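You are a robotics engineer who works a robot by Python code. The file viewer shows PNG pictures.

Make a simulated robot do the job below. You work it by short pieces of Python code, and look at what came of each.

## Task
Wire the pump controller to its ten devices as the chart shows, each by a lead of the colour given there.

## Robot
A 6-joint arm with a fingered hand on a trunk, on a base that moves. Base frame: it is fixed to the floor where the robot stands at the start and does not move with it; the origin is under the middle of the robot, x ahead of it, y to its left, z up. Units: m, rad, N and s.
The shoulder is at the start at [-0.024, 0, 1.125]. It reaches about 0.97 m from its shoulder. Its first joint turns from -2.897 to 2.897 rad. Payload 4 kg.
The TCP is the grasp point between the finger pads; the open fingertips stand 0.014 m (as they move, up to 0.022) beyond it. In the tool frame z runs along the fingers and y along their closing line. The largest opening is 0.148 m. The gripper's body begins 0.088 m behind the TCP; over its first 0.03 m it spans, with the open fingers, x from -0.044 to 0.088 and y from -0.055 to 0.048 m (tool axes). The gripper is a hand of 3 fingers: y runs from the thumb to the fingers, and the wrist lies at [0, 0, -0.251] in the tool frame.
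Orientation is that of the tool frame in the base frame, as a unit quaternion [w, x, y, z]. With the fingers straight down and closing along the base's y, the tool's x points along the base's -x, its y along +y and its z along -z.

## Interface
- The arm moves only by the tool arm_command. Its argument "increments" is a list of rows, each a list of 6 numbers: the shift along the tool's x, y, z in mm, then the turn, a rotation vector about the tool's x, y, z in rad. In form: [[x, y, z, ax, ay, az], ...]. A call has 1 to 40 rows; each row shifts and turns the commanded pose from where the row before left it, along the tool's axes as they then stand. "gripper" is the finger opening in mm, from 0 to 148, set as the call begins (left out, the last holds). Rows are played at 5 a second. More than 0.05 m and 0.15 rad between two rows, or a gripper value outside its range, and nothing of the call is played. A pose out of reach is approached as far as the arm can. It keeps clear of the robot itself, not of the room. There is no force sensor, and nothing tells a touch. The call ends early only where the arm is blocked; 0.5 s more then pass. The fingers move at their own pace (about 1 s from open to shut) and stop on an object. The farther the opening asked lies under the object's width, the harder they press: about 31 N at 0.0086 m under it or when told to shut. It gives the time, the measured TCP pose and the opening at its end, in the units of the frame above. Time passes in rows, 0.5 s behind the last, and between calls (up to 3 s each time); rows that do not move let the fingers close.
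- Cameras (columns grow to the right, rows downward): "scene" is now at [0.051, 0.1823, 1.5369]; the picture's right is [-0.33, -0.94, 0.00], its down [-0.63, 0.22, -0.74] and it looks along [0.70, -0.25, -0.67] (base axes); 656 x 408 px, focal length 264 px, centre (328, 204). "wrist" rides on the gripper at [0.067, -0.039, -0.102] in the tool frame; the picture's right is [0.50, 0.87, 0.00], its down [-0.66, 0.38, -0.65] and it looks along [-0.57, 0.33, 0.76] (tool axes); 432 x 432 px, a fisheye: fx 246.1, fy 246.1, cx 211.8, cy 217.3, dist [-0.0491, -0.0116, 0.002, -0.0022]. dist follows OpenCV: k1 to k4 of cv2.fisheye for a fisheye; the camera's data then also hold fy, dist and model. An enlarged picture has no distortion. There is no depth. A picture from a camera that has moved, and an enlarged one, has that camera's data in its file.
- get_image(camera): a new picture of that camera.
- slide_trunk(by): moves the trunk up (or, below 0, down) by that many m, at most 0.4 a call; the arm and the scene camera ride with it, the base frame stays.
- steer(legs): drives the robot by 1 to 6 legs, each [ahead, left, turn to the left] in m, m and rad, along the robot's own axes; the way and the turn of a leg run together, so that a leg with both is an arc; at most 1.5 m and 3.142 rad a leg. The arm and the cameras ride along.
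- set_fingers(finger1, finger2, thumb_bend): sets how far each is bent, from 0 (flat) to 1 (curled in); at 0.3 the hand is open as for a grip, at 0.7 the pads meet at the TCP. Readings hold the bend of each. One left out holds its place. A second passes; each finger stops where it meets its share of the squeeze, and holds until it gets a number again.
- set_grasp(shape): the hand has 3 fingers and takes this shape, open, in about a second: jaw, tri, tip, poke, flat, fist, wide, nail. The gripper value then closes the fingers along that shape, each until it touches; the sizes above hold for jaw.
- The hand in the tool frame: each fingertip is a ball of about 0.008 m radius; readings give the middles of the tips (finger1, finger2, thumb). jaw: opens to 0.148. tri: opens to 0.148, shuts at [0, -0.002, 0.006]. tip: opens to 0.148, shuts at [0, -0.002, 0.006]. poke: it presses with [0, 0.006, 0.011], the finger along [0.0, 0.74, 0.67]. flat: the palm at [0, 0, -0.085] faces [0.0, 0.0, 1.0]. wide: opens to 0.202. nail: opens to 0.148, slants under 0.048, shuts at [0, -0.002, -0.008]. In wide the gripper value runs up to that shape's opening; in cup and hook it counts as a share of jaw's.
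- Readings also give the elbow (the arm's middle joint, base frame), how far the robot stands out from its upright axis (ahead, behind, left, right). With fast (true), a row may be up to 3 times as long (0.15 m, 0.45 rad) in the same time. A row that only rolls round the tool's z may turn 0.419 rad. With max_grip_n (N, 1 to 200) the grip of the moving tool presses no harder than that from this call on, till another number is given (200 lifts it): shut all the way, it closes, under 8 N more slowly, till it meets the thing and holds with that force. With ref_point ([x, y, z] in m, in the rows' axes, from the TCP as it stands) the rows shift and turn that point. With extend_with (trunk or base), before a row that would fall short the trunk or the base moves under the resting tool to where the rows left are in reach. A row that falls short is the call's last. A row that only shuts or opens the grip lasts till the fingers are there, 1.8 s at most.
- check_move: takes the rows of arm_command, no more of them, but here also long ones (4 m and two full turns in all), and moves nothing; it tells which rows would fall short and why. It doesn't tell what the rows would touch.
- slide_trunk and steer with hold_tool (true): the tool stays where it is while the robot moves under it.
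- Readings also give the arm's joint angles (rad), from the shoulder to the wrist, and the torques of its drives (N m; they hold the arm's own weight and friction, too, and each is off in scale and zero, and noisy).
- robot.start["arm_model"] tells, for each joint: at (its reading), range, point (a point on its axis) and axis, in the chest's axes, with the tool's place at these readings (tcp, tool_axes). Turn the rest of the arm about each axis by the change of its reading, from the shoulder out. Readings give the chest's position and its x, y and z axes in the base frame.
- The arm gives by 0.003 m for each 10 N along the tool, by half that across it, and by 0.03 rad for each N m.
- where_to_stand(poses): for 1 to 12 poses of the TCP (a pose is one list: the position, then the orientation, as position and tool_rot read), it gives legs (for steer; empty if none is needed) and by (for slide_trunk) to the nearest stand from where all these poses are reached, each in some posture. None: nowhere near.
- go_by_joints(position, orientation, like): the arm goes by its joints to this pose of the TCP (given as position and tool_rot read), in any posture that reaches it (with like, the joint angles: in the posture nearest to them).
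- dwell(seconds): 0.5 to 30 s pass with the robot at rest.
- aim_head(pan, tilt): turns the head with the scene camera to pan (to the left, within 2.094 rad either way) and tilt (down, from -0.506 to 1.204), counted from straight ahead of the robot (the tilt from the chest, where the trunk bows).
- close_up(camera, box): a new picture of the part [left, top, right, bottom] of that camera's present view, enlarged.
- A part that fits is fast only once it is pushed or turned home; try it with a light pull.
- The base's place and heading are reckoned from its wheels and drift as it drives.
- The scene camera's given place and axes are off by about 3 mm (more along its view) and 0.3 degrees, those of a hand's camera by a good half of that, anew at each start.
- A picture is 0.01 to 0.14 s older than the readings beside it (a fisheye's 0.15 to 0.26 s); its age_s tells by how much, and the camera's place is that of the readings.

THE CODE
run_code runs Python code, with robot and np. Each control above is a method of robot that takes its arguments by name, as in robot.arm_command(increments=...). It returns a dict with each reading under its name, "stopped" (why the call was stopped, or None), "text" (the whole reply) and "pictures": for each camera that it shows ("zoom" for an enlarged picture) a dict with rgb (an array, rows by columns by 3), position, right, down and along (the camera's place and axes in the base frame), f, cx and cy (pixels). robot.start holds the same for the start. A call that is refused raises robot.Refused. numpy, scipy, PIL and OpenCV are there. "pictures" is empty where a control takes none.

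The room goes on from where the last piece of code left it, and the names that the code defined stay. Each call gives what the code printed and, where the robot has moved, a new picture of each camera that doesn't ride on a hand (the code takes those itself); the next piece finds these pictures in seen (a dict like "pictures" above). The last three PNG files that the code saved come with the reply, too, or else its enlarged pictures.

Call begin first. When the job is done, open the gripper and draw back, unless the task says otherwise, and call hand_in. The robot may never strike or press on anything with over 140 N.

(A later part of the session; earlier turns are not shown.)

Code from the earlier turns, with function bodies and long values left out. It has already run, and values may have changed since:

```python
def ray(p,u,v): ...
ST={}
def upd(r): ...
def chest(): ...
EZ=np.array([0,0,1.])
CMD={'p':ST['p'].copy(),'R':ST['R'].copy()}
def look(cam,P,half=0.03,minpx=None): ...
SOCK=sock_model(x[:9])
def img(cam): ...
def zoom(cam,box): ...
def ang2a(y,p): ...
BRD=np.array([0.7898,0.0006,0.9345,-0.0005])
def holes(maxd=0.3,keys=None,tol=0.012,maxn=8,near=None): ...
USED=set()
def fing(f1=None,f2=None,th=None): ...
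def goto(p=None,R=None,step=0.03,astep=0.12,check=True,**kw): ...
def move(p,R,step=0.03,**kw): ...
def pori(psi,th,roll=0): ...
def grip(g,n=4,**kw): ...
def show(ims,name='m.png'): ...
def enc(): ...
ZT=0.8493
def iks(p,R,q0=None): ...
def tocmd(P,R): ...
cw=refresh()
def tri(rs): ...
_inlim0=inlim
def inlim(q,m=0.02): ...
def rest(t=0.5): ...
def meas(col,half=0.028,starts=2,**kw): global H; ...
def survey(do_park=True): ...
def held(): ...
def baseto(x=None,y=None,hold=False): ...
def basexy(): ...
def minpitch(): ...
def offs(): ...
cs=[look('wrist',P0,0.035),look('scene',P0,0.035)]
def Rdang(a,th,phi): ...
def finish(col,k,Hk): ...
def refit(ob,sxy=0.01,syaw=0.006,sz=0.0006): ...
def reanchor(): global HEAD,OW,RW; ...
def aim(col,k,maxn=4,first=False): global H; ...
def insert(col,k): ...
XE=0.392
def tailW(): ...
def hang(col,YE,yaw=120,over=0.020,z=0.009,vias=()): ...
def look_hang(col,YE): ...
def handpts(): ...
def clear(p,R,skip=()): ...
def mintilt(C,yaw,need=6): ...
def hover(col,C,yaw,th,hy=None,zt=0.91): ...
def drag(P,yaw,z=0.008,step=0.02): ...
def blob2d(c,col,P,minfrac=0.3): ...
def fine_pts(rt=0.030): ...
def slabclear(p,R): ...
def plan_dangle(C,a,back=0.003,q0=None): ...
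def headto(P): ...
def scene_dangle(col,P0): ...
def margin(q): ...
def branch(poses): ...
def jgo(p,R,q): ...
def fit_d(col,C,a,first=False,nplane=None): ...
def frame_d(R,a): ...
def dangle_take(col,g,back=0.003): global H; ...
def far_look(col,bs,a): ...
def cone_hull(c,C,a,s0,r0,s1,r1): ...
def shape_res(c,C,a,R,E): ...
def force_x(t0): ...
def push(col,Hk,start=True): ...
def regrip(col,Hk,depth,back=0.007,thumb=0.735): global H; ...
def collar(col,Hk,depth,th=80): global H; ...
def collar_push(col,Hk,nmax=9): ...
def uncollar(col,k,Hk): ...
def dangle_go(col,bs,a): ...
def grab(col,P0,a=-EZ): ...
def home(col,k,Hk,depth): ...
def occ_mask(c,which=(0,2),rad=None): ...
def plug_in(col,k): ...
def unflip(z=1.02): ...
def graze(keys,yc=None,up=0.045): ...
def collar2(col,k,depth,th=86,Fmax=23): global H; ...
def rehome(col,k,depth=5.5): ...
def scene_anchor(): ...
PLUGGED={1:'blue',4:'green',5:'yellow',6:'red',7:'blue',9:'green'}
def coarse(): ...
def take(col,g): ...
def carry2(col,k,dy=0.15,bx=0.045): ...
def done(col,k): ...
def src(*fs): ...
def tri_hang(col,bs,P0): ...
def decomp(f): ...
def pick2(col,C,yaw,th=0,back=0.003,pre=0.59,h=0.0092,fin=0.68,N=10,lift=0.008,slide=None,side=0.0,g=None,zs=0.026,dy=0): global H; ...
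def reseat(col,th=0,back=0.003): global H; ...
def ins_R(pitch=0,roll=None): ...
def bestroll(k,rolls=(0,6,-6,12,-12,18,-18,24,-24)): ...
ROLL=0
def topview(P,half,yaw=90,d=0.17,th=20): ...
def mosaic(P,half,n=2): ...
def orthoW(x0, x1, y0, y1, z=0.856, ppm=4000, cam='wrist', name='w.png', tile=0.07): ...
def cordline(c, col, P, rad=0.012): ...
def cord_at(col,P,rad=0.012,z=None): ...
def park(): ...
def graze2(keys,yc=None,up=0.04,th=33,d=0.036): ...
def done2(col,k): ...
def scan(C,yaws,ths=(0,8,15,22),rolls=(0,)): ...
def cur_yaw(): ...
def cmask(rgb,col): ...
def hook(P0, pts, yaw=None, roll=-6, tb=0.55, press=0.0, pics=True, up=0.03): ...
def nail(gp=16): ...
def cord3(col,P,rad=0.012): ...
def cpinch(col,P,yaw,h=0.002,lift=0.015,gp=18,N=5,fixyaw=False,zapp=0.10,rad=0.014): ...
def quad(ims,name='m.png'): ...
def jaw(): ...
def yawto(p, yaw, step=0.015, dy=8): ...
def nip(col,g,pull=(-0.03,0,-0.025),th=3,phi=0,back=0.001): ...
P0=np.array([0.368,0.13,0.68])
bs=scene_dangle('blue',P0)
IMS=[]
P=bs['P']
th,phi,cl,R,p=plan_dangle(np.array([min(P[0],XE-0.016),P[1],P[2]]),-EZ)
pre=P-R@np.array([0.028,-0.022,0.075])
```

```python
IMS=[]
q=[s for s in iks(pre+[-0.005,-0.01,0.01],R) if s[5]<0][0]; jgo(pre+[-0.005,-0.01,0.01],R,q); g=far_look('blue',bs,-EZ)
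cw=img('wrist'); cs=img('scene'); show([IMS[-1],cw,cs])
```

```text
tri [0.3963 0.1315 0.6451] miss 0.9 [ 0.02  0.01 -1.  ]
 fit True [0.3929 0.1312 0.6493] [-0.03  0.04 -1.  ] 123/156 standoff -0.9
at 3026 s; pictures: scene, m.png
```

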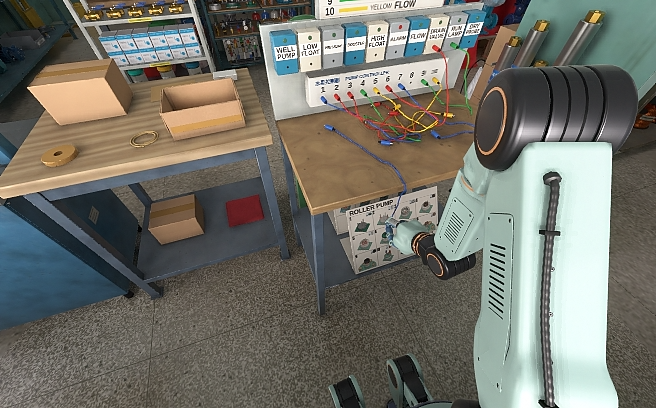

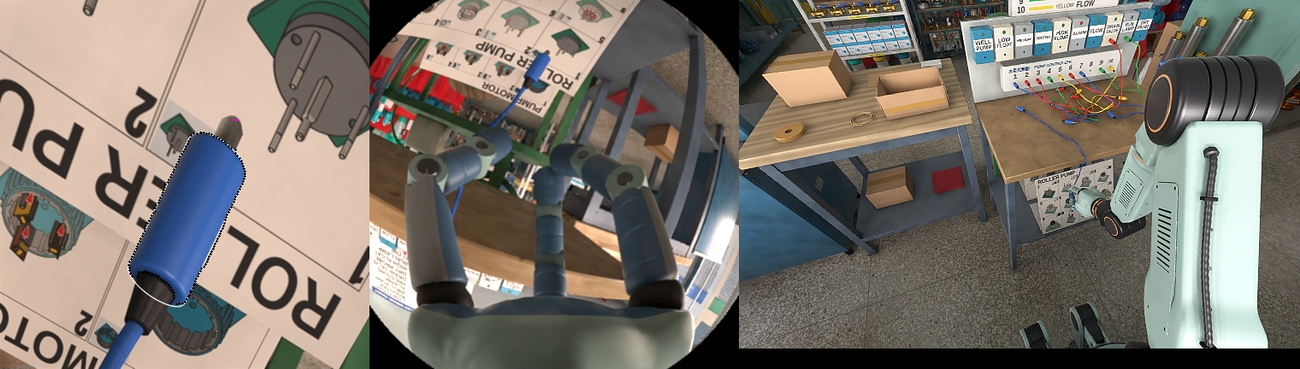

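```python
r1=ray(cs,347,211); r2=ray(cw,250,106); print(tri([r1[:2],r2[:2]]))
z=zoom('wrist',[210,66,290,146]); z2=zoom('scene',[325,197,369,225]); show([z,z2])
```

```text
(array([0.5543, 0.2212, 0.5703]), [np.float64(0.012361196657198748), np.float64(0.012361196657198533)])
at 3026 s; pictures: m.png
```

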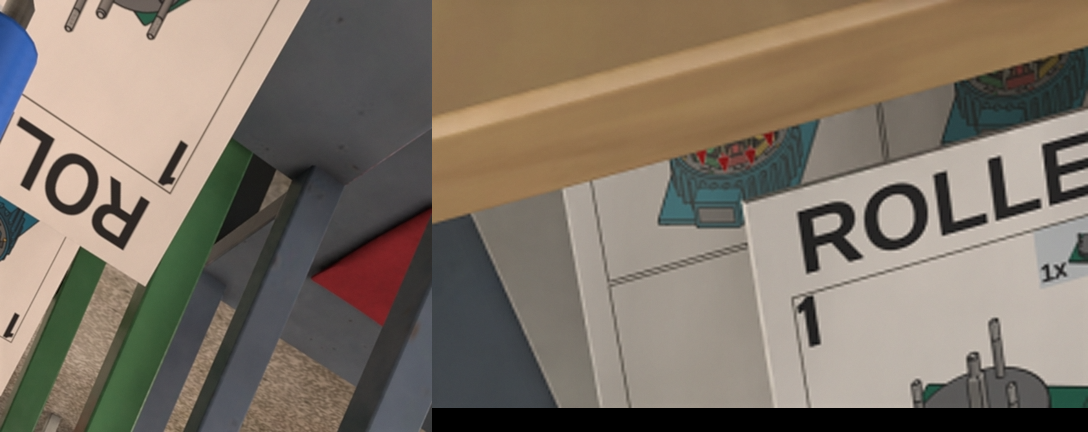

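```python
IMS=[]
ok=take('blue',g); print(ok,np.round(offs(),1),np.round(ST['q'],2),np.round(CMD['p'],3))
if ok:
    goto([0.352,CMD['p'][1]-0.02,CMD['p'][2]+0.04],step=0.01); print(held(),np.round(ST['q'],2),slabclear(np.array([0.34,0.11,0.82]),CMD['R']))
show(IMS)
```

```text
plan 37 0 79.2
 fit True [0.3934 0.1299 0.6484] [-0.    0.04 -1.  ] 155/177 standoff -1.4
 in True th_rel 38.8 beta 5.2 th(-4.7 -14.7 0.5) f2(-8.4 15.0 -3.1) f1(3.0 15.0 5.8) [-1.  -1.9  0.1]
 closed True th_rel 41.1 beta 2.1 th(-2.4 -12.8 -1.2) f2(-9.7 11.5 -4.1) f1(2.4 11.2 5.0)
True [ 5.  -4.1 -1.2] [ 0.46  0.78  0.    2.15 -0.56 -0.93 -1.41] [0.386 0.14  0.655]
True [ 0.56  0.67  0.    2.26 -0.66 -0.93 -1.38] 33.988150993561455
at 3035 s; pictures: scene, m.png
```

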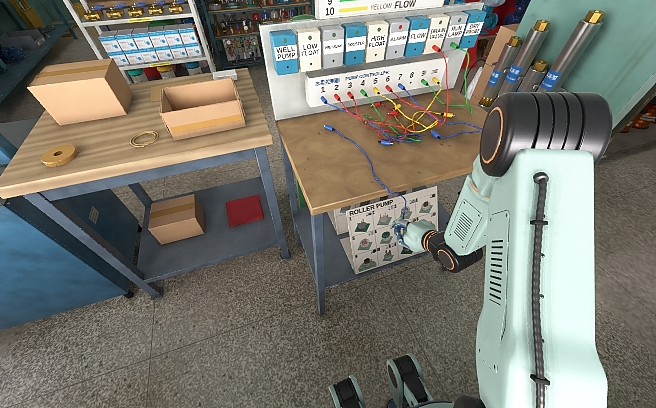

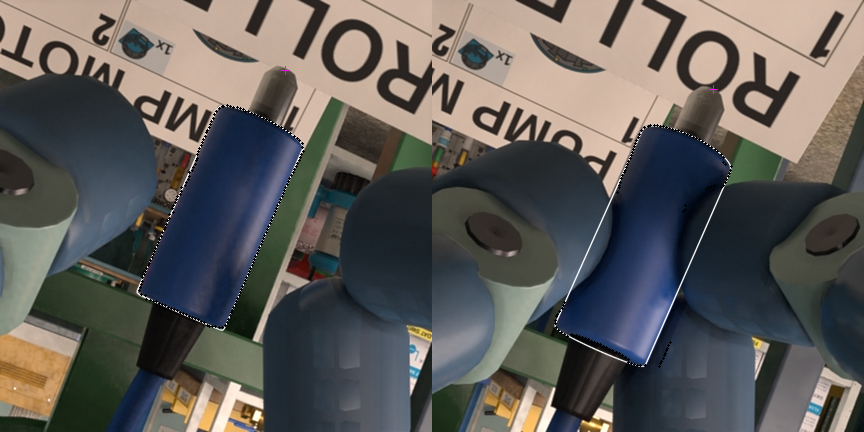

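```python
def carry3(col,k,dy=0.15,bx=0.045,yoff=0.0,zup=0.05,roll=None):
    global ROLL
    n=ang2a(BRD[3],0); S=SOCK[k]; y0=CMD['p'][1]
    if CMD['p'][2]<0.835 or ST['R'][2,2]>-0.85: goto([min(CMD['p'][0]-0.012,0.352),y0,CMD['p'][2]+0.004],check=False)
    goto([CMD['p'][0],y0,0.91],check=False); goto([0.42,y0,0.96])
    y1=y0+np.clip(S[1]-y0,-0.06,0.06); R=pori(0,35); p=np.array([0.51,y1,1.0]); q=[s for s in iks(p,R) if s[5]>0][0]; jgo(p,R,q)
    g,c=meas(col,starts=1); print('carry',g['ok'],enc())
    if not held(): raise RuntimeError('lost')
    by=float(np.clip(S[1]+dy,-0.2,0.36)); y2=(y1+S[1]+yoff)/2; goto([0.56,y2,max(1.0,S[2])])
    baseto(bx,by,hold=True); b=basexy()
    if abs(b[0]-bx)+abs(b[1]-by)>0.03: goto([0.58,S[1]+yoff,CMD['p'][2]]); baseto(bx,by,hold=True)
    coarse(); S=SOCK[k]
    g,c=meas(col); print('carry',g['ok'],enc(),basexy())
    ROLL=bestroll(k)[0] if roll is None else roll
    R=ins_R(minpitch()); p=tocmd(S-n*0.04,R); move(p+[-0.07,yoff,zup+0.01],R); goto(p+[-0.012,yoff,zup],R,step=0.015); goto(p+[-0.005,0,zup*0.3],R,step=0.012); goto(p,R,step=0.012); print(ROLL,np.round(ST['q'],2),clear(tocmd(S+n*0.005,R),R))
IMS=[]; k=8
carry3('blue',8,yoff=0.025); IMS.append(img('wrist')); show(IMS)
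```

```text
carry True th_rel 42.1 beta 0.9 th(-2.2 -12.7 0.3) f2(-9.8 11.5 -2.7) f1(2.2 10.1 6.7)
coarse drift [-0.1  3.4]
carry True th_rel 43.3 beta 1.0 th(-2.2 -12.7 0.8) f2(-9.8 11.5 -2.4) f1(2.1 10.0 7.3) [0.0492 0.0388]
12 [0.39 0.44 0.   1.45 0.99 0.58 0.55] (np.float64(5.9), 7)
at 3061 s; pictures: scene, m.png
```

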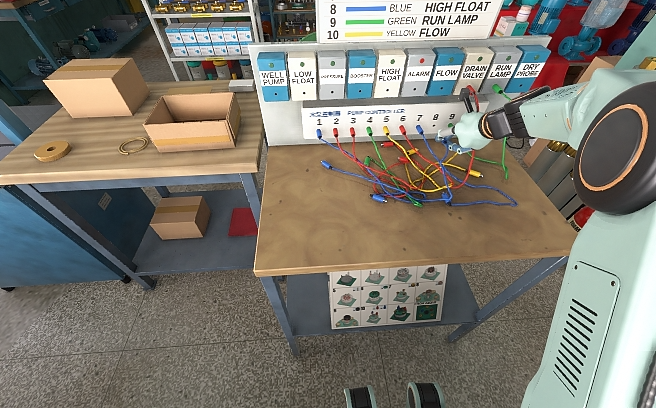

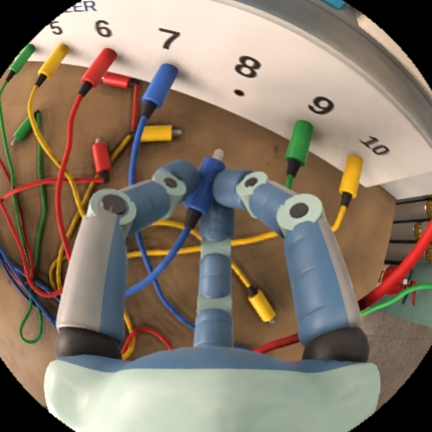

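```python
IMS=[]
ok,Hk=plug_in('blue',8); print(ok); show(IMS)
```

```text
aim True 106/120 [8] [3.8 3.9 0.  0.2] res 0.0 tip [-43.6  -4.   -3.3] ang [ 0.7 -4.4] th 48.2
aim True 107/118 [8] [ 0.1 -0.5  0.   0. ] res 0.0 tip [-10.    0.8   0.4] ang [0.  0.7] th 48.1
  push True tip [1.  0.2 1.1] ang [-0.   1.8] F 1.2 ex -0.7 slip 0.2 gap 22.4
  push True tip [1.7 0.6 0.1] ang [0.6 1.6] F 3.0 ex -2.2 slip 0.3 gap 21.5
  push True tip [2.7 0.7 1.2] ang [0.3 1.6] F 4.6 ex -3.6 slip 0.5 gap 21.1
  push True tip [4.3 0.  0.5] ang [0.1 2.3] F 6.5 ex -3.5 slip 1.4 gap 18.8
  push True tip [4.7 0.5 0.7] ang [-1.   4.2] F 7.0 ex -3.8 slip 3.2 gap 16.9
  push True tip [5.3 0.  1.5] ang [-1.4  5.5] F 7.0 ex -3.1 slip 6.0 gap 14.7
  push True tip [ 6.3 -0.   2.3] ang [-1.4  6.1] F 6.9 ex -3.2 slip 7.6 gap 13.5
('in', np.float64(6.25942550492483))
 loose True [4.  0.2 0.1] [-1.7  5.1]
  0N/43.3 1N/41.7 6N/40.0 10N/38.8 16N/37.9 wig 9N/35.0 12N/35.1 18N/33.8 21N/33.4 28N/33.5
final True 119 [9.2 0.8 0.4] [1.   0.03 0.05]
True
at 3091 s; pictures: scene, m.png
```

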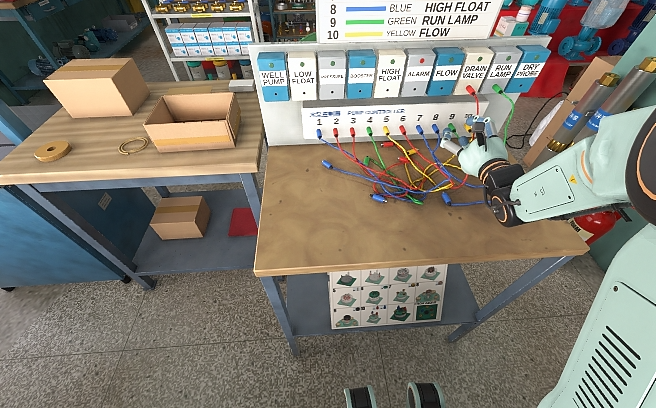

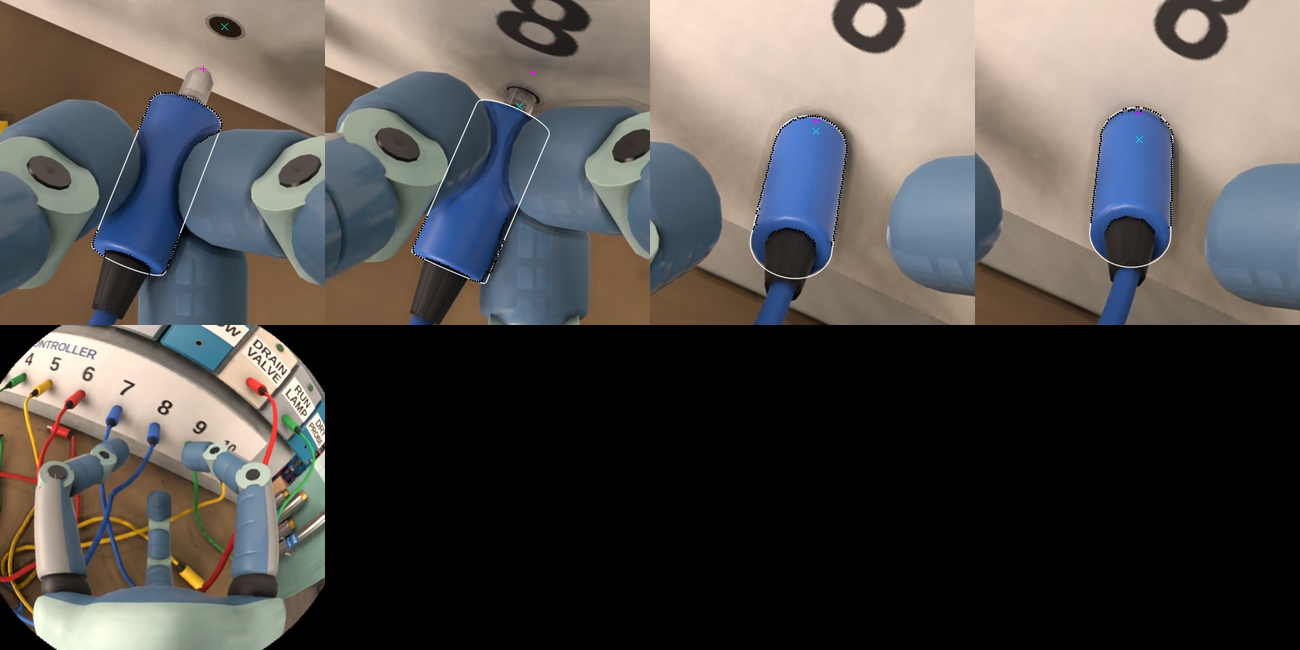

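```python
IMS=[]; ROLL=0; PLUGGED[8]='blue'; USED.add(8)
goto([0.60,-0.07,1.04]); unflip(1.05)
o=graze([8,7,9,10],yc=-0.085); o+=graze([6,5,4],yc=0.025); baseto(0.05,0.2); coarse(); o+=graze([3,2],yc=0.15); o+=graze([1],yc=0.225)
show(o)
```

```text
(np.float64(6.8), 'panel')
(np.float64(6.8), 'panel')
coarse drift [-4.8  1.9]
(np.float64(11.7), 'panel')
(np.float64(11.7), 'panel')
at 3114 s; pictures: scene, m.png
```

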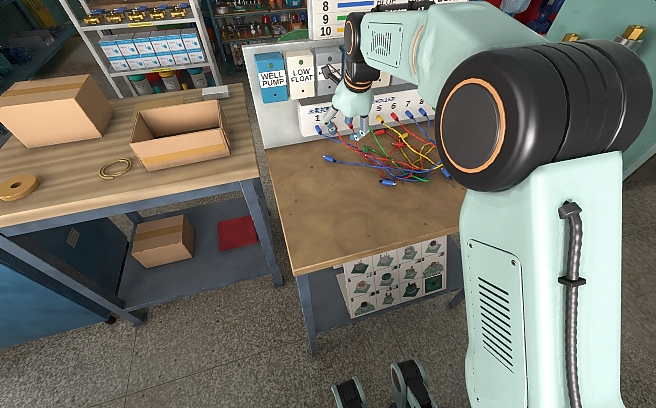

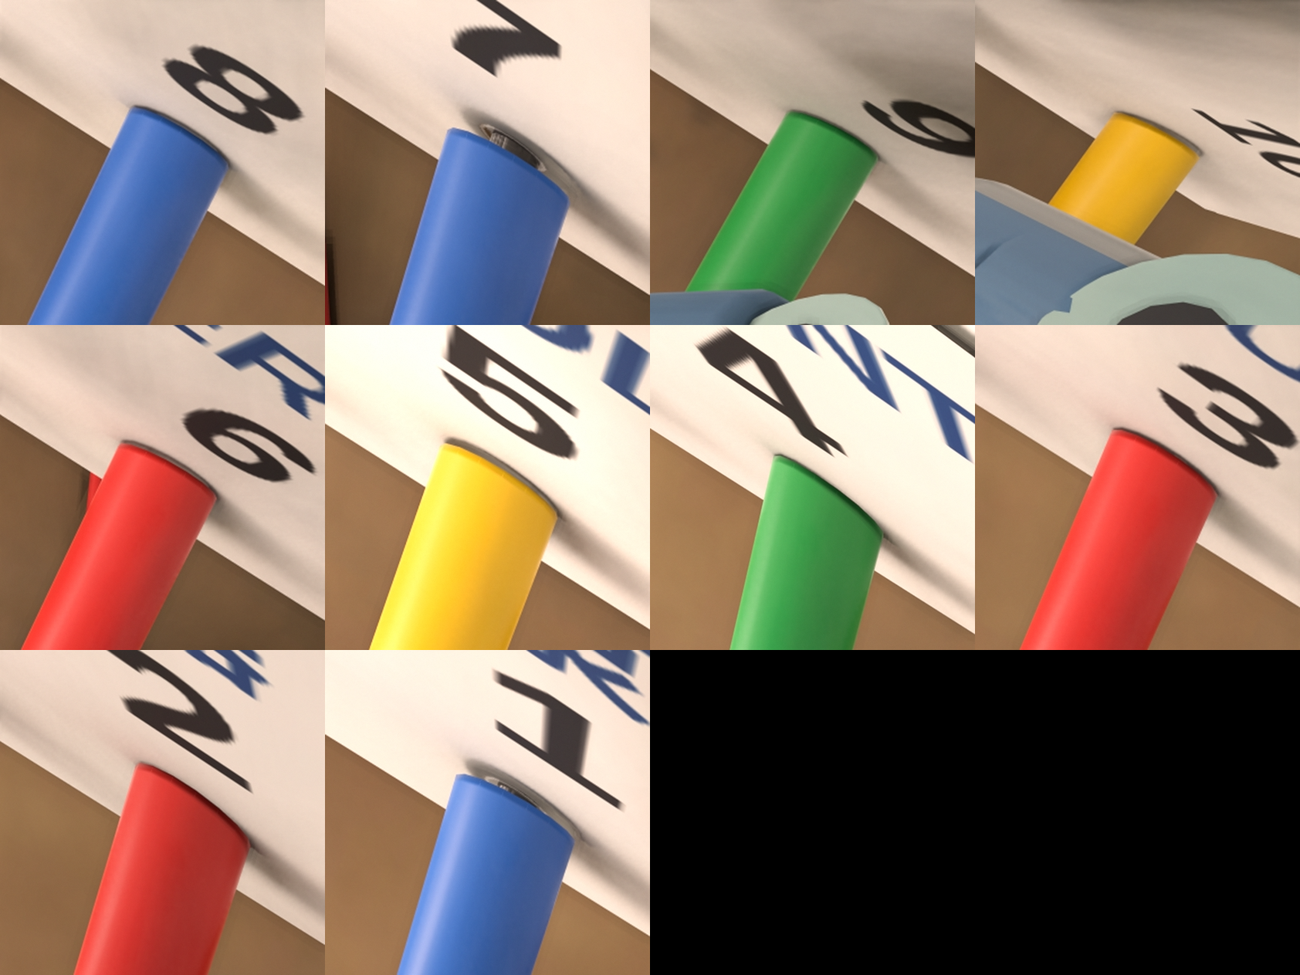

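```python
IMS=[]
def anchor(near,maxn=6):
    rest(); ob=holes(near=np.array(near),maxn=maxn,tol=0.02)
    if len(ob)>=2:
        res,db=refit(ob,0.02,0.012); print('anchor',[o[0] for o in ob],np.round(db*1e3,1),'res %.2f'%res)
        if len(ob)>=3 and res<1: reanchor()
    else: print('anchor: few',len(ob))
R=pori(0,55); move([0.68,0.18,1.04],R); anchor([0.79,0.22,1.05])
fing(0.60,0.60,0.58); goto([0.64,0.22,1.02]); rehome('blue',1,depth=7.7); unflip(1.05); IMS+=graze([1]); show(IMS)
```

```text
anchor ['PRESSURE', 'BOOSTER', 'HIGH FLOAT'] [ 2.3 -1.3  0.3 11.8] res 0.26
Traceback (most recent call last):
  File "code315", line 9, in <module>
    fing(0.60,0.60,0.58); goto([0.64,0.22,1.02]); rehome('blue',1,depth=7.7); unflip(1.05); IMS+=graze([1]); show(IMS)
                          ~~~~^^^^^^^^^^^^^^^^^^
  File "code37", line 30, in goto
    if qs is None: raise RuntimeError('path not ok')
                   ^^^^^^^^^^^^^^^^^^^^^^^^^^^^^^^^^
RuntimeError: path not ok
at 3120 s; pictures: scene, 5367_zoom.png, 5368_zoom.png, 5369_zoom.png
```

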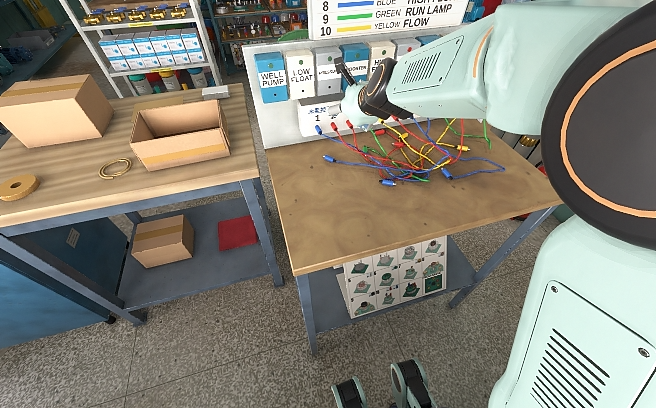

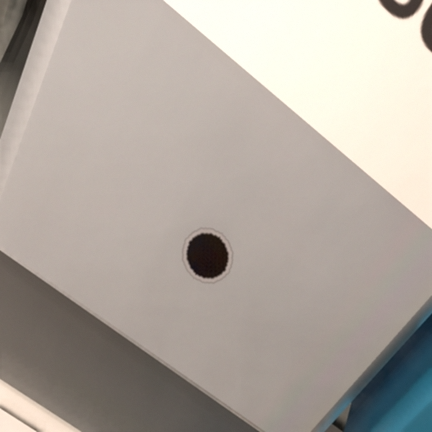

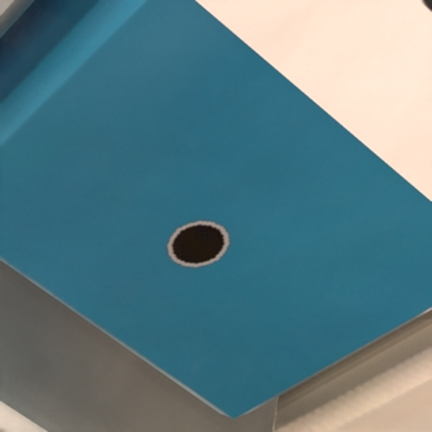

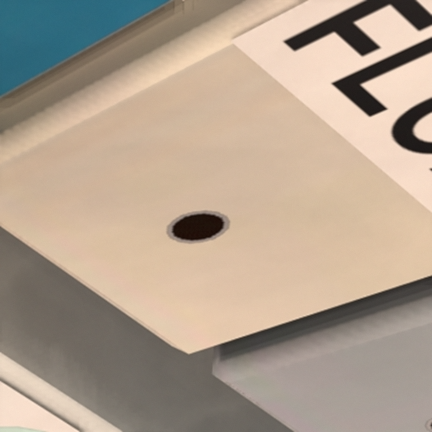

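```python
IMS=[]
baseto(0.04,0.36,hold=True); print(basexy()); goto([0.67,0.23,1.04]); anchor([0.79,0.25,1.05])
rehome('blue',1,depth=7.7); unflip(1.05); IMS+=graze([1]); show(IMS)
```

```text
[0.0369 0.3615]
anchor ['LOW FLOAT', 'PRESSURE', 'BOOSTER'] [-1.3  2.5 -0.3  3.3] res 0.05
 loose True [ 7.8 -0.4 -0.4] [3.5 1.3]
  0N/41.0 1N/38.9 2N/37.0 4N/36.3 9N/34.8 12N/34.1 20N/33.6 wig 19N/33.7 25N/33.5
final True 124 [ 9.8 -0.   0. ] [ 1.    0.04 -0.  ]
(np.float64(11.1), 'panel')
at 3155 s; pictures: scene, m.png
```

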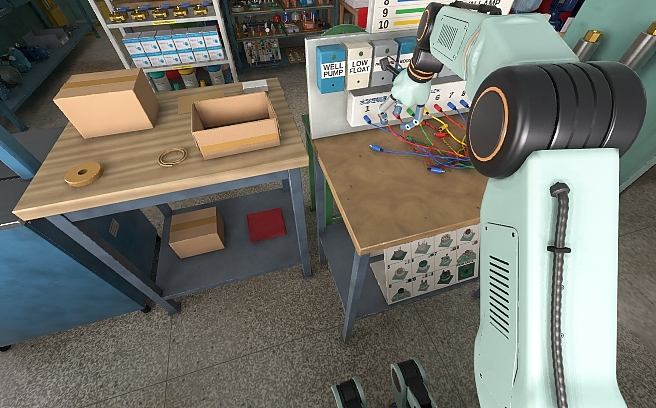

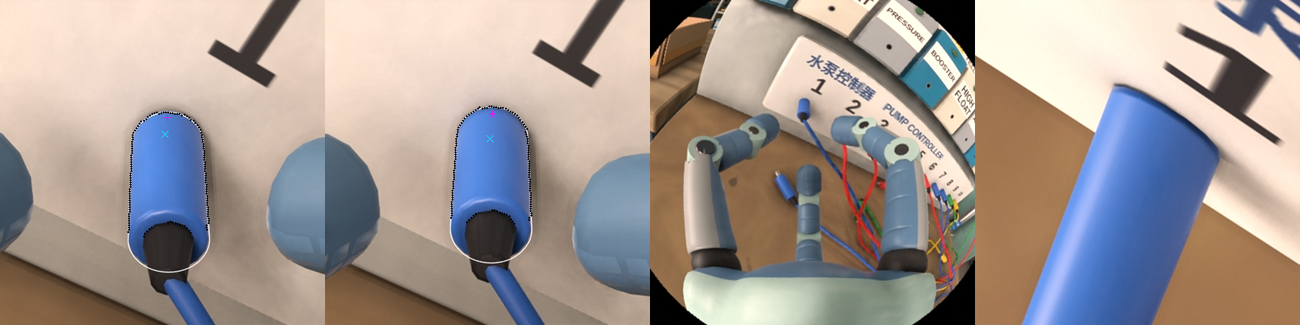

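```python
IMS=[]
goto([0.62,0.15,1.05]); baseto(0.04,0.07); coarse(); move([0.67,-0.03,1.04],pori(0,55)); anchor([0.79,-0.03,1.05])
goto([0.64,-0.07,1.03]); rehome('blue',7,depth=7.0); goto([0.62,-0.06,1.04]); unflip(1.05); IMS+=graze([7,8,6],yc=-0.07); show(IMS); b=survey()
```

```text
coarse drift [-0.6  2.1]
anchor ['ALARM', 'HIGH FLOAT', 'FLOW'] [1.7 1.  0.2 5.2] res 0.16
 loose True [ 6.  -0.7  0.2] [3.1 2.1]
  0N/42.1 -2N/38.3 2N/38.4 7N/38.3 9N/36.8 12N/35.9 15N/35.2 wig 16N/33.8 22N/33.7 30N/34.1
final True 118 [ 8.9  0.5 -0.3] [1.   0.03 0.03]
(np.float64(11.1), 'panel')
red [ 0.733 -0.033] 41 1855
blue [0.729 0.206] 33 1422
blue [0.581 0.077] 45 1631
blue [ 0.569 -0.096] -2 1357
green [0.741 0.082] 156 1000
green [ 0.677 -0.325] 176 806
green [ 0.564 -0.025] -127 561
yellow [ 0.772 -0.069] -24 960
yellow [ 0.697 -0.17 ] -120 1910
yellow [ 0.659 -0.226] -106 1633
yellow [ 0.609 -0.113] -82 898
at 3201 s; pictures: scene, m.png, o.png
```

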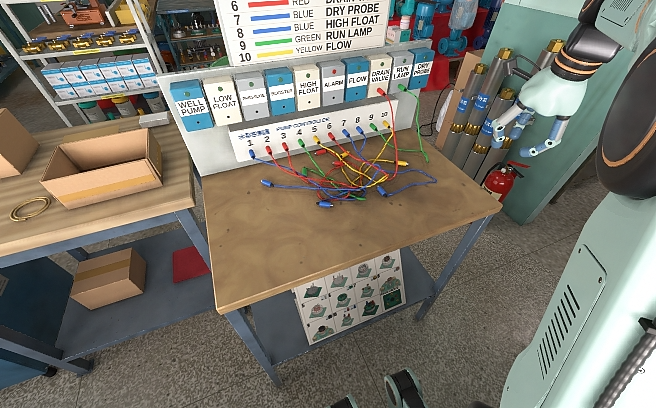

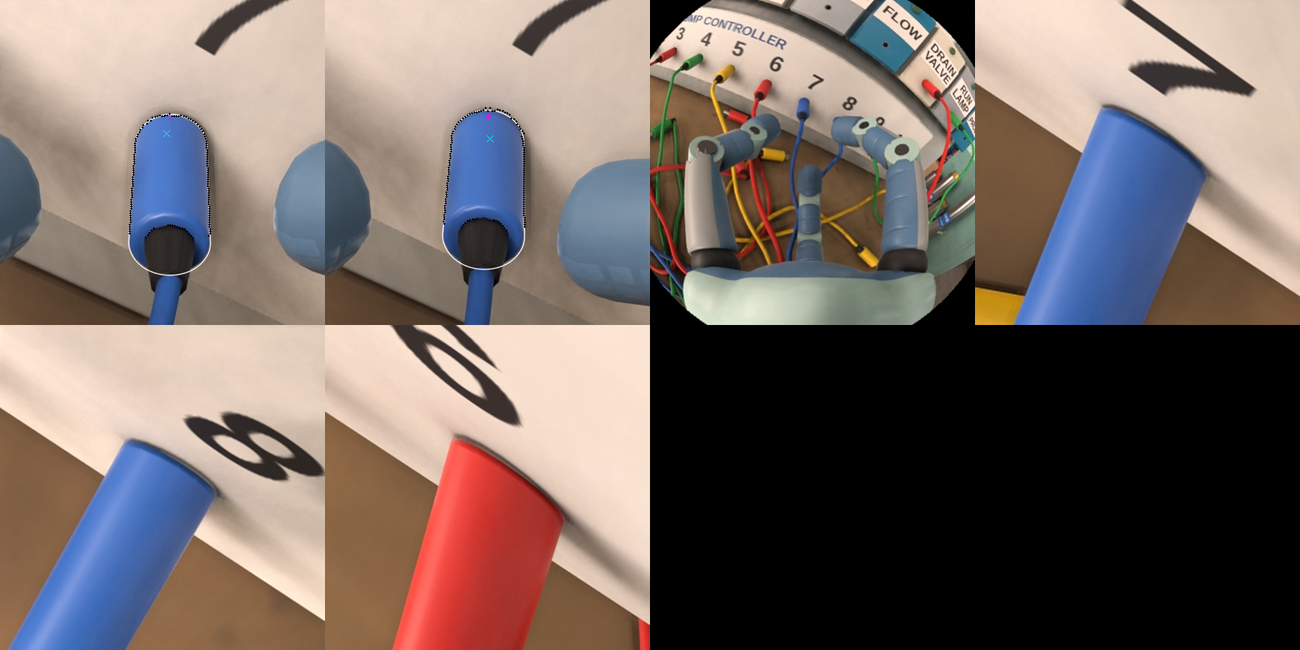

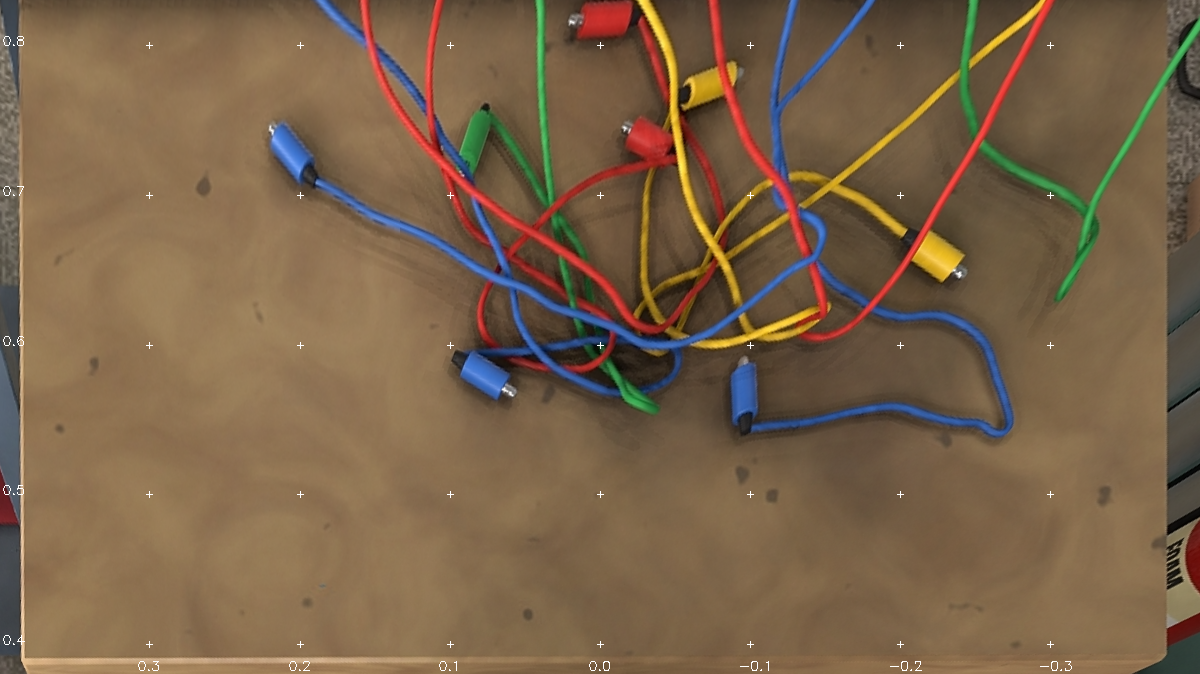

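```python
move([0.56,0.08,0.99],pori(20,8)); goto([0.60,0.09,0.99]); rest(); orthoW(0.55,0.78,-0.14,0.23,ppm=3400);
```

```text
at 3206 s; pictures: scene, w.png
```

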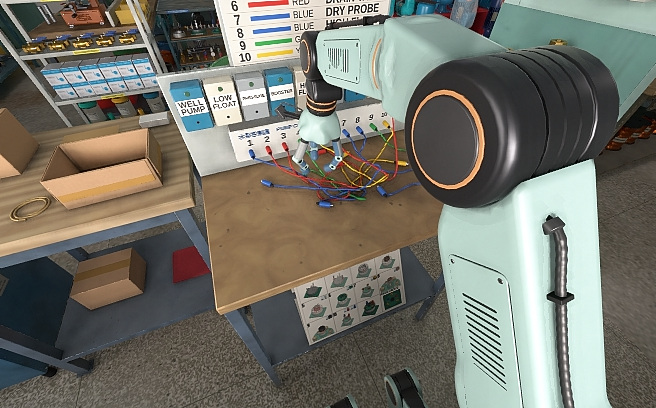

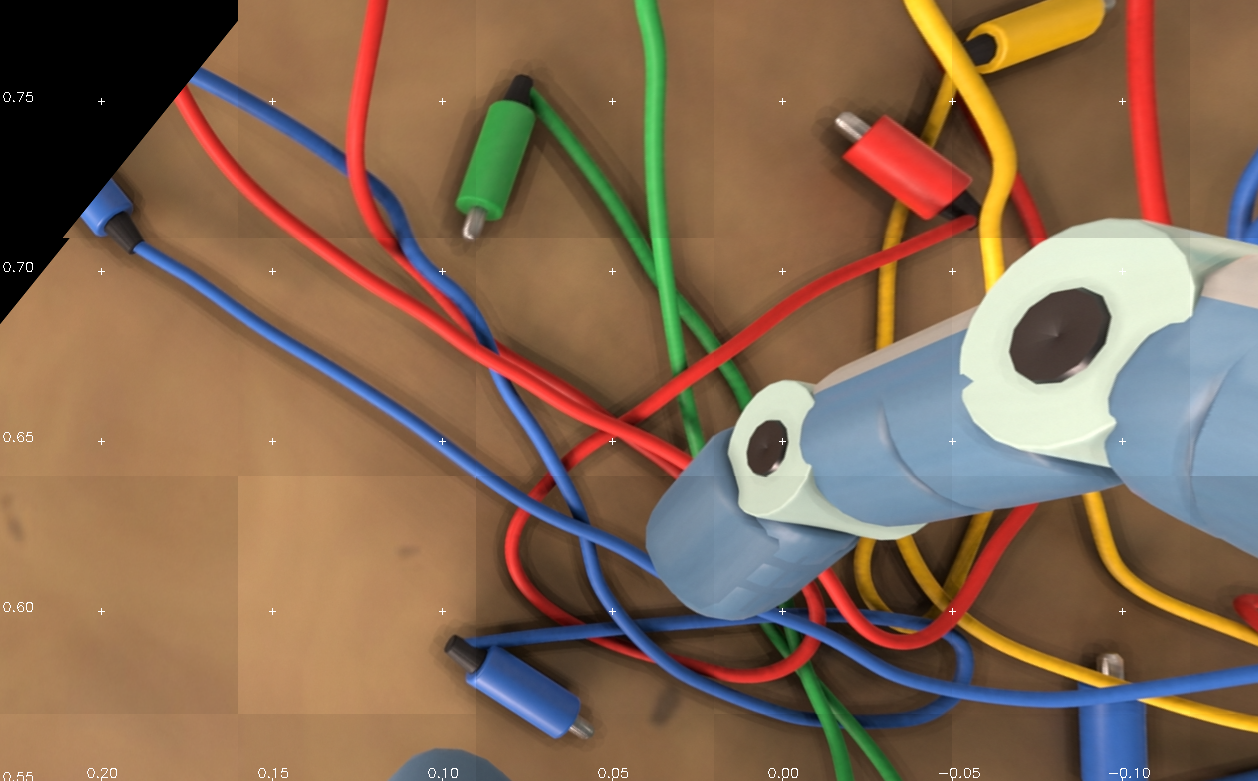

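```python
def chang(YE,yaw,s=0.08,xin=0.03,zc=None,pic=True):
    # carry a pinched cord end (plug s away) over the front edge and let it go there
    zc=ZT+s+0.055 if zc is None else zc
    if CMD['p'][2]<zc-0.005: goto([CMD['p'][0],CMD['p'][1],zc],step=0.012)
    p0=CMD['p'].copy(); yawto([0.47,(p0[1]+3*YE)/4,zc],yaw,step=0.015)
    b=basexy()
    if b[0]>-0.01 and abs(b[1]-YE)<0.25: baseto(-0.02,None,hold=True)
    yawto([XE-0.005,YE,zc],yaw,step=0.012); upd(robot.dwell(seconds=0.8)); headto([0.45,YE]); IMS.append(look('scene',[0.42,YE,0.88],0.16))
    yawto([XE-0.003,YE,ZT+0.04],yaw,step=0.01); yawto([XE+xin,YE,ZT+0.006],yaw,step=0.008)
    grip(28); goto(CMD['p']+[0,0,0.014],step=0.008); grip(70); goto(CMD['p']+[0,0,0.03],step=0.008); rest(); IMS.append(img('wrist')); goto(CMD['p']+[0.01,0,0.06]); IMS.append(look('scene',[0.42,YE,0.82],0.18))
IMS=[]
cpinch('blue',[0.668,0.126],57,h=0.006,lift=0.025); IMS.append(img('wrist')); show(IMS)
```

```text
cord [0.6698 0.1249 0.8553] yaw 62 dia 4.17
   by width [0.6697 0.1237 0.8529] h 3.6
 cord [0.672  0.122  0.8529] yaw 64 dia 4.11
   by width [0.672  0.1209 0.8513] h 2.0
 down [1.2 1.3 1.9] [12.4 12.2 12.6]
 shut [12.6 12.7 12.1]
at 3220 s; pictures: scene, m.png
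```

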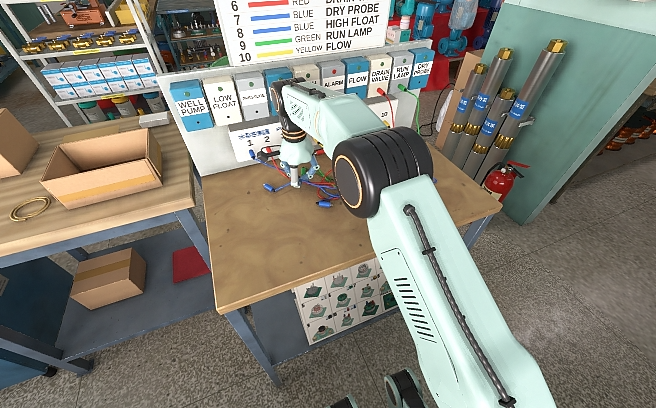

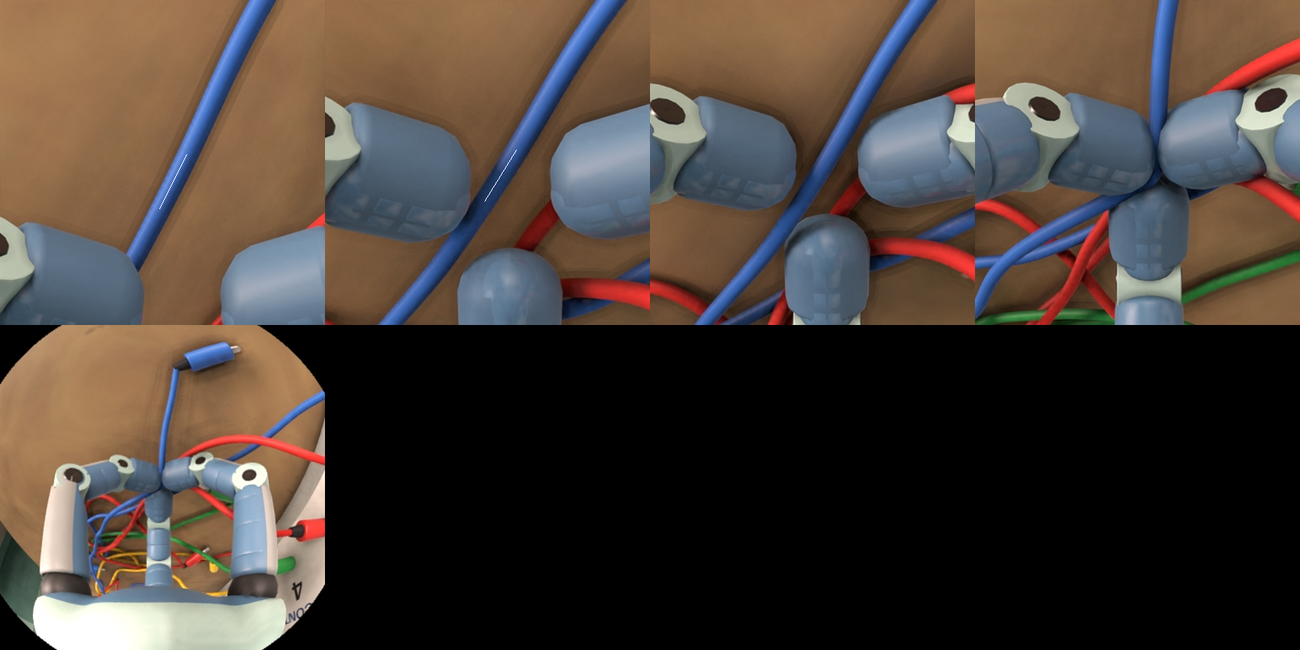

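```python
IMS=[]
goto(CMD['p']+[-0.02,0,0.03],step=0.01); rest(); IMS.append(img('wrist')); IMS.append(look('scene',[0.65,0.11,0.88],0.1)); quad(IMS)
```

```text
at 3222 s; pictures: scene, m.png
```

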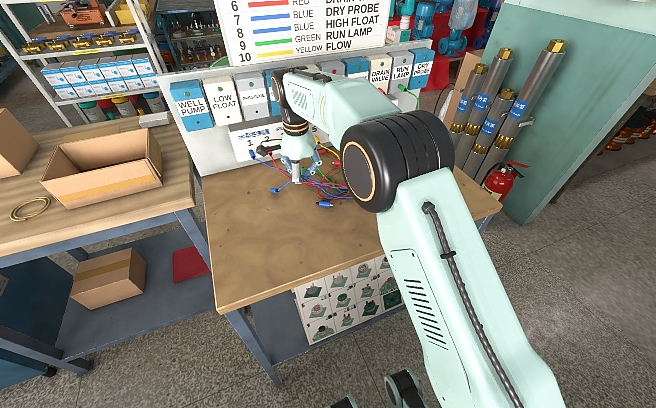

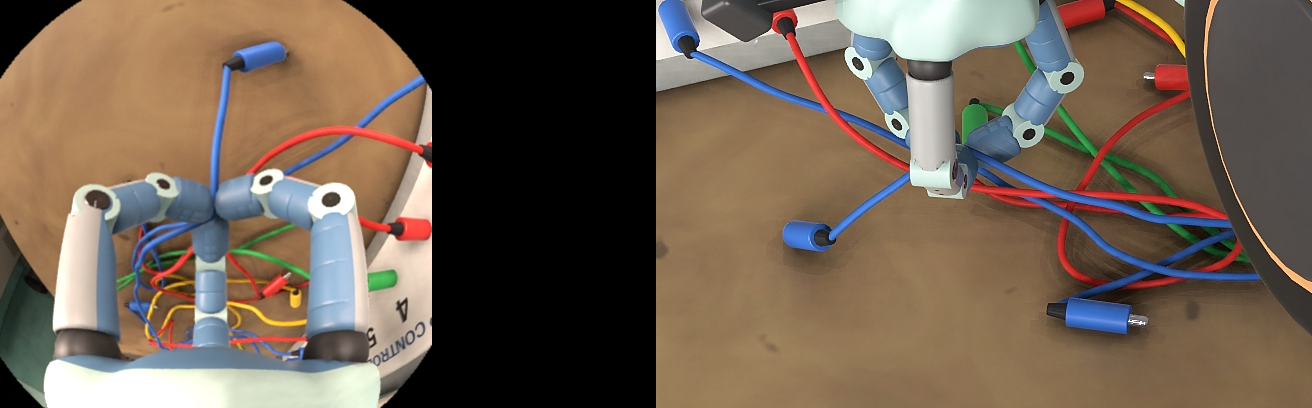

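```python
IMS=[]
goto(CMD['p']+[-0.035,-0.01,0.025],step=0.01); rest(); IMS.append(img('wrist')); IMS.append(look('scene',[0.65,0.11,0.88],0.1)); quad(IMS)
```

```text
at 3224 s; pictures: scene, m.png
```

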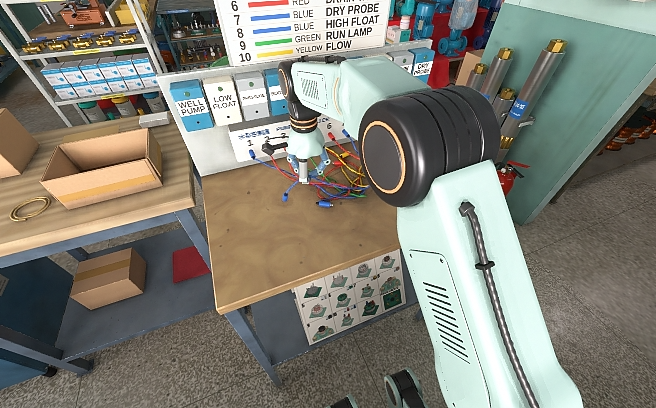

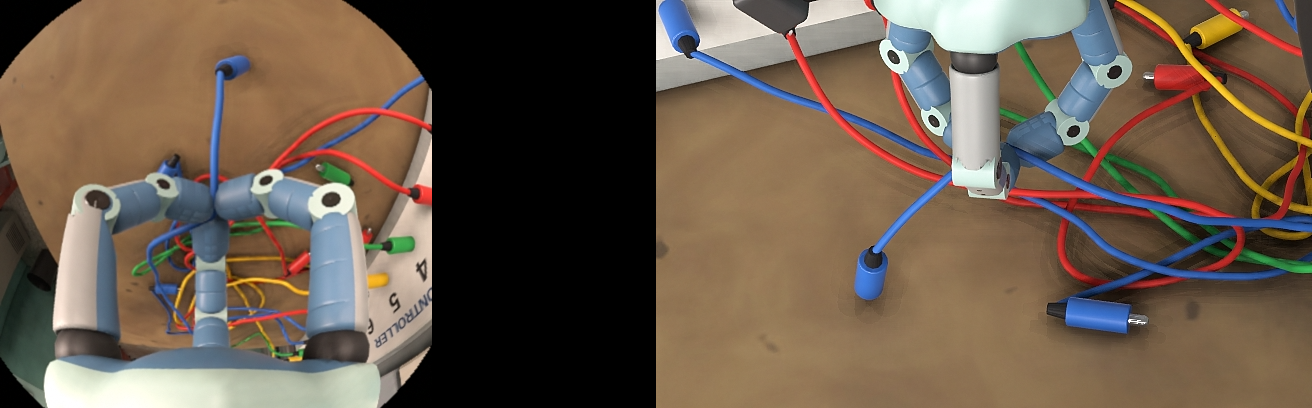

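```python
IMS=[]
goto([0.56,0.09,0.985],step=0.012); chang(-0.06,180,s=0.085,xin=0.025); quad(IMS)
```

```text
at 3249 s; pictures: scene, m.png
```

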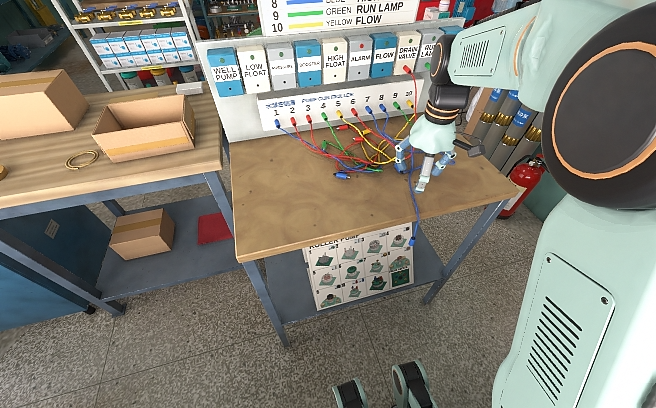

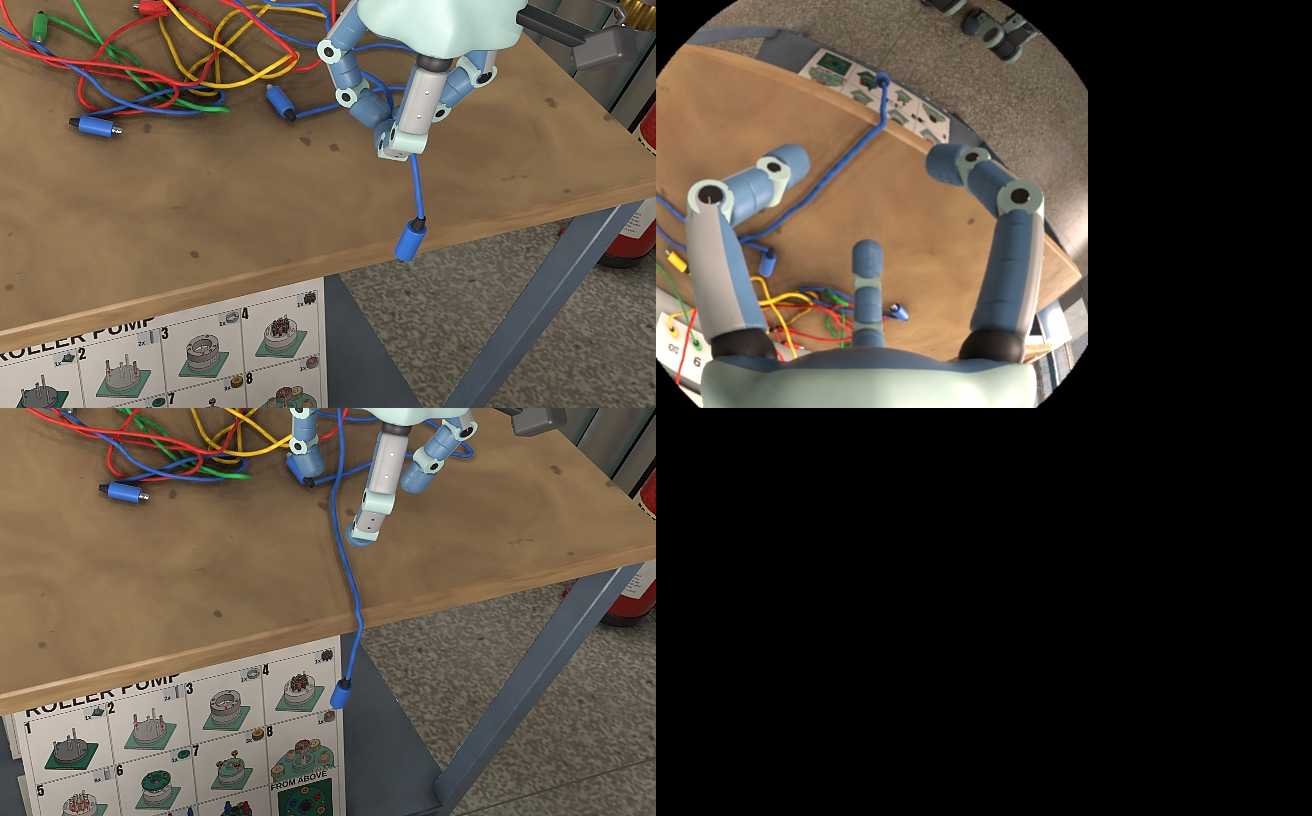

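```python
baseto(0.05,0.12); coarse(); move([0.53,-0.02,1.0],pori(60,5)); move([0.555,-0.03,1.0],pori(10,10)); rest(); orthoW(0.53,0.76,-0.2,0.15,ppm=3600);
```

```text
coarse drift [-2.6  3.7]
at 3266 s; pictures: scene, w.png
```

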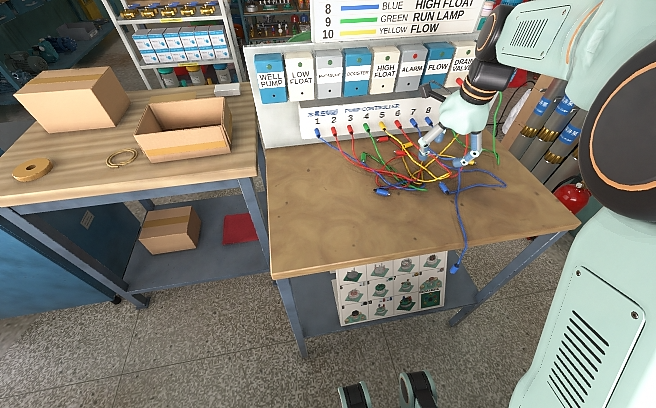

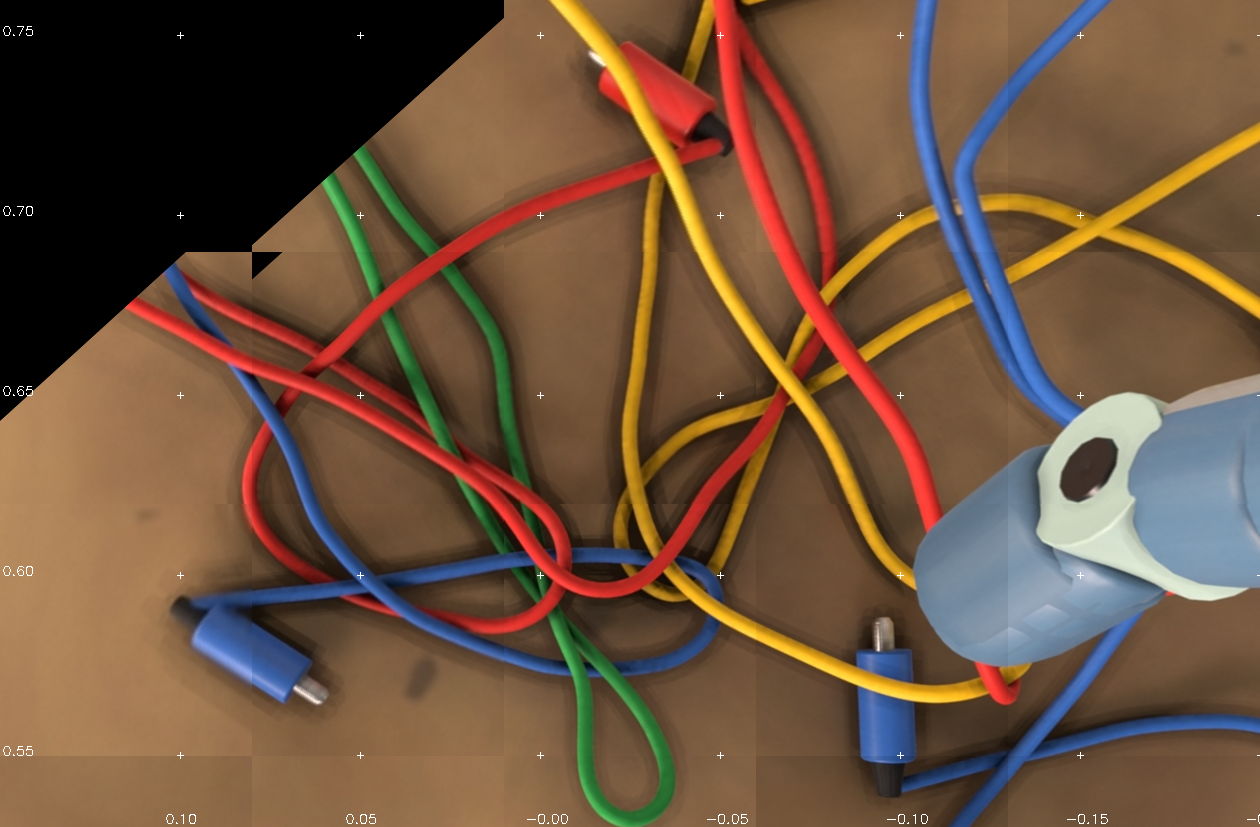

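```python
IMS=[]
goto([0.54,-0.02,1.0]); cpinch('red',[0.597,-0.018],-82,h=0.014,lift=0.025,gp=16,fixyaw=True); IMS.append(img('wrist')); show(IMS)
```

```text
cord [ 0.5951 -0.0185  0.8633] yaw -73 dia 4.71
   by width [ 0.5988 -0.0236  0.8758] h 26.5
 cord [ 0.5987 -0.0236  0.8758] yaw -77 dia 3.94
   by width [ 0.5951 -0.0186  0.8677] h 18.4
 down [0.2 0.1 0.3] [19.8 19.4 20.2]
 shut [20.1 19.6 19.7]
at 3284 s; pictures: scene, m.png
```

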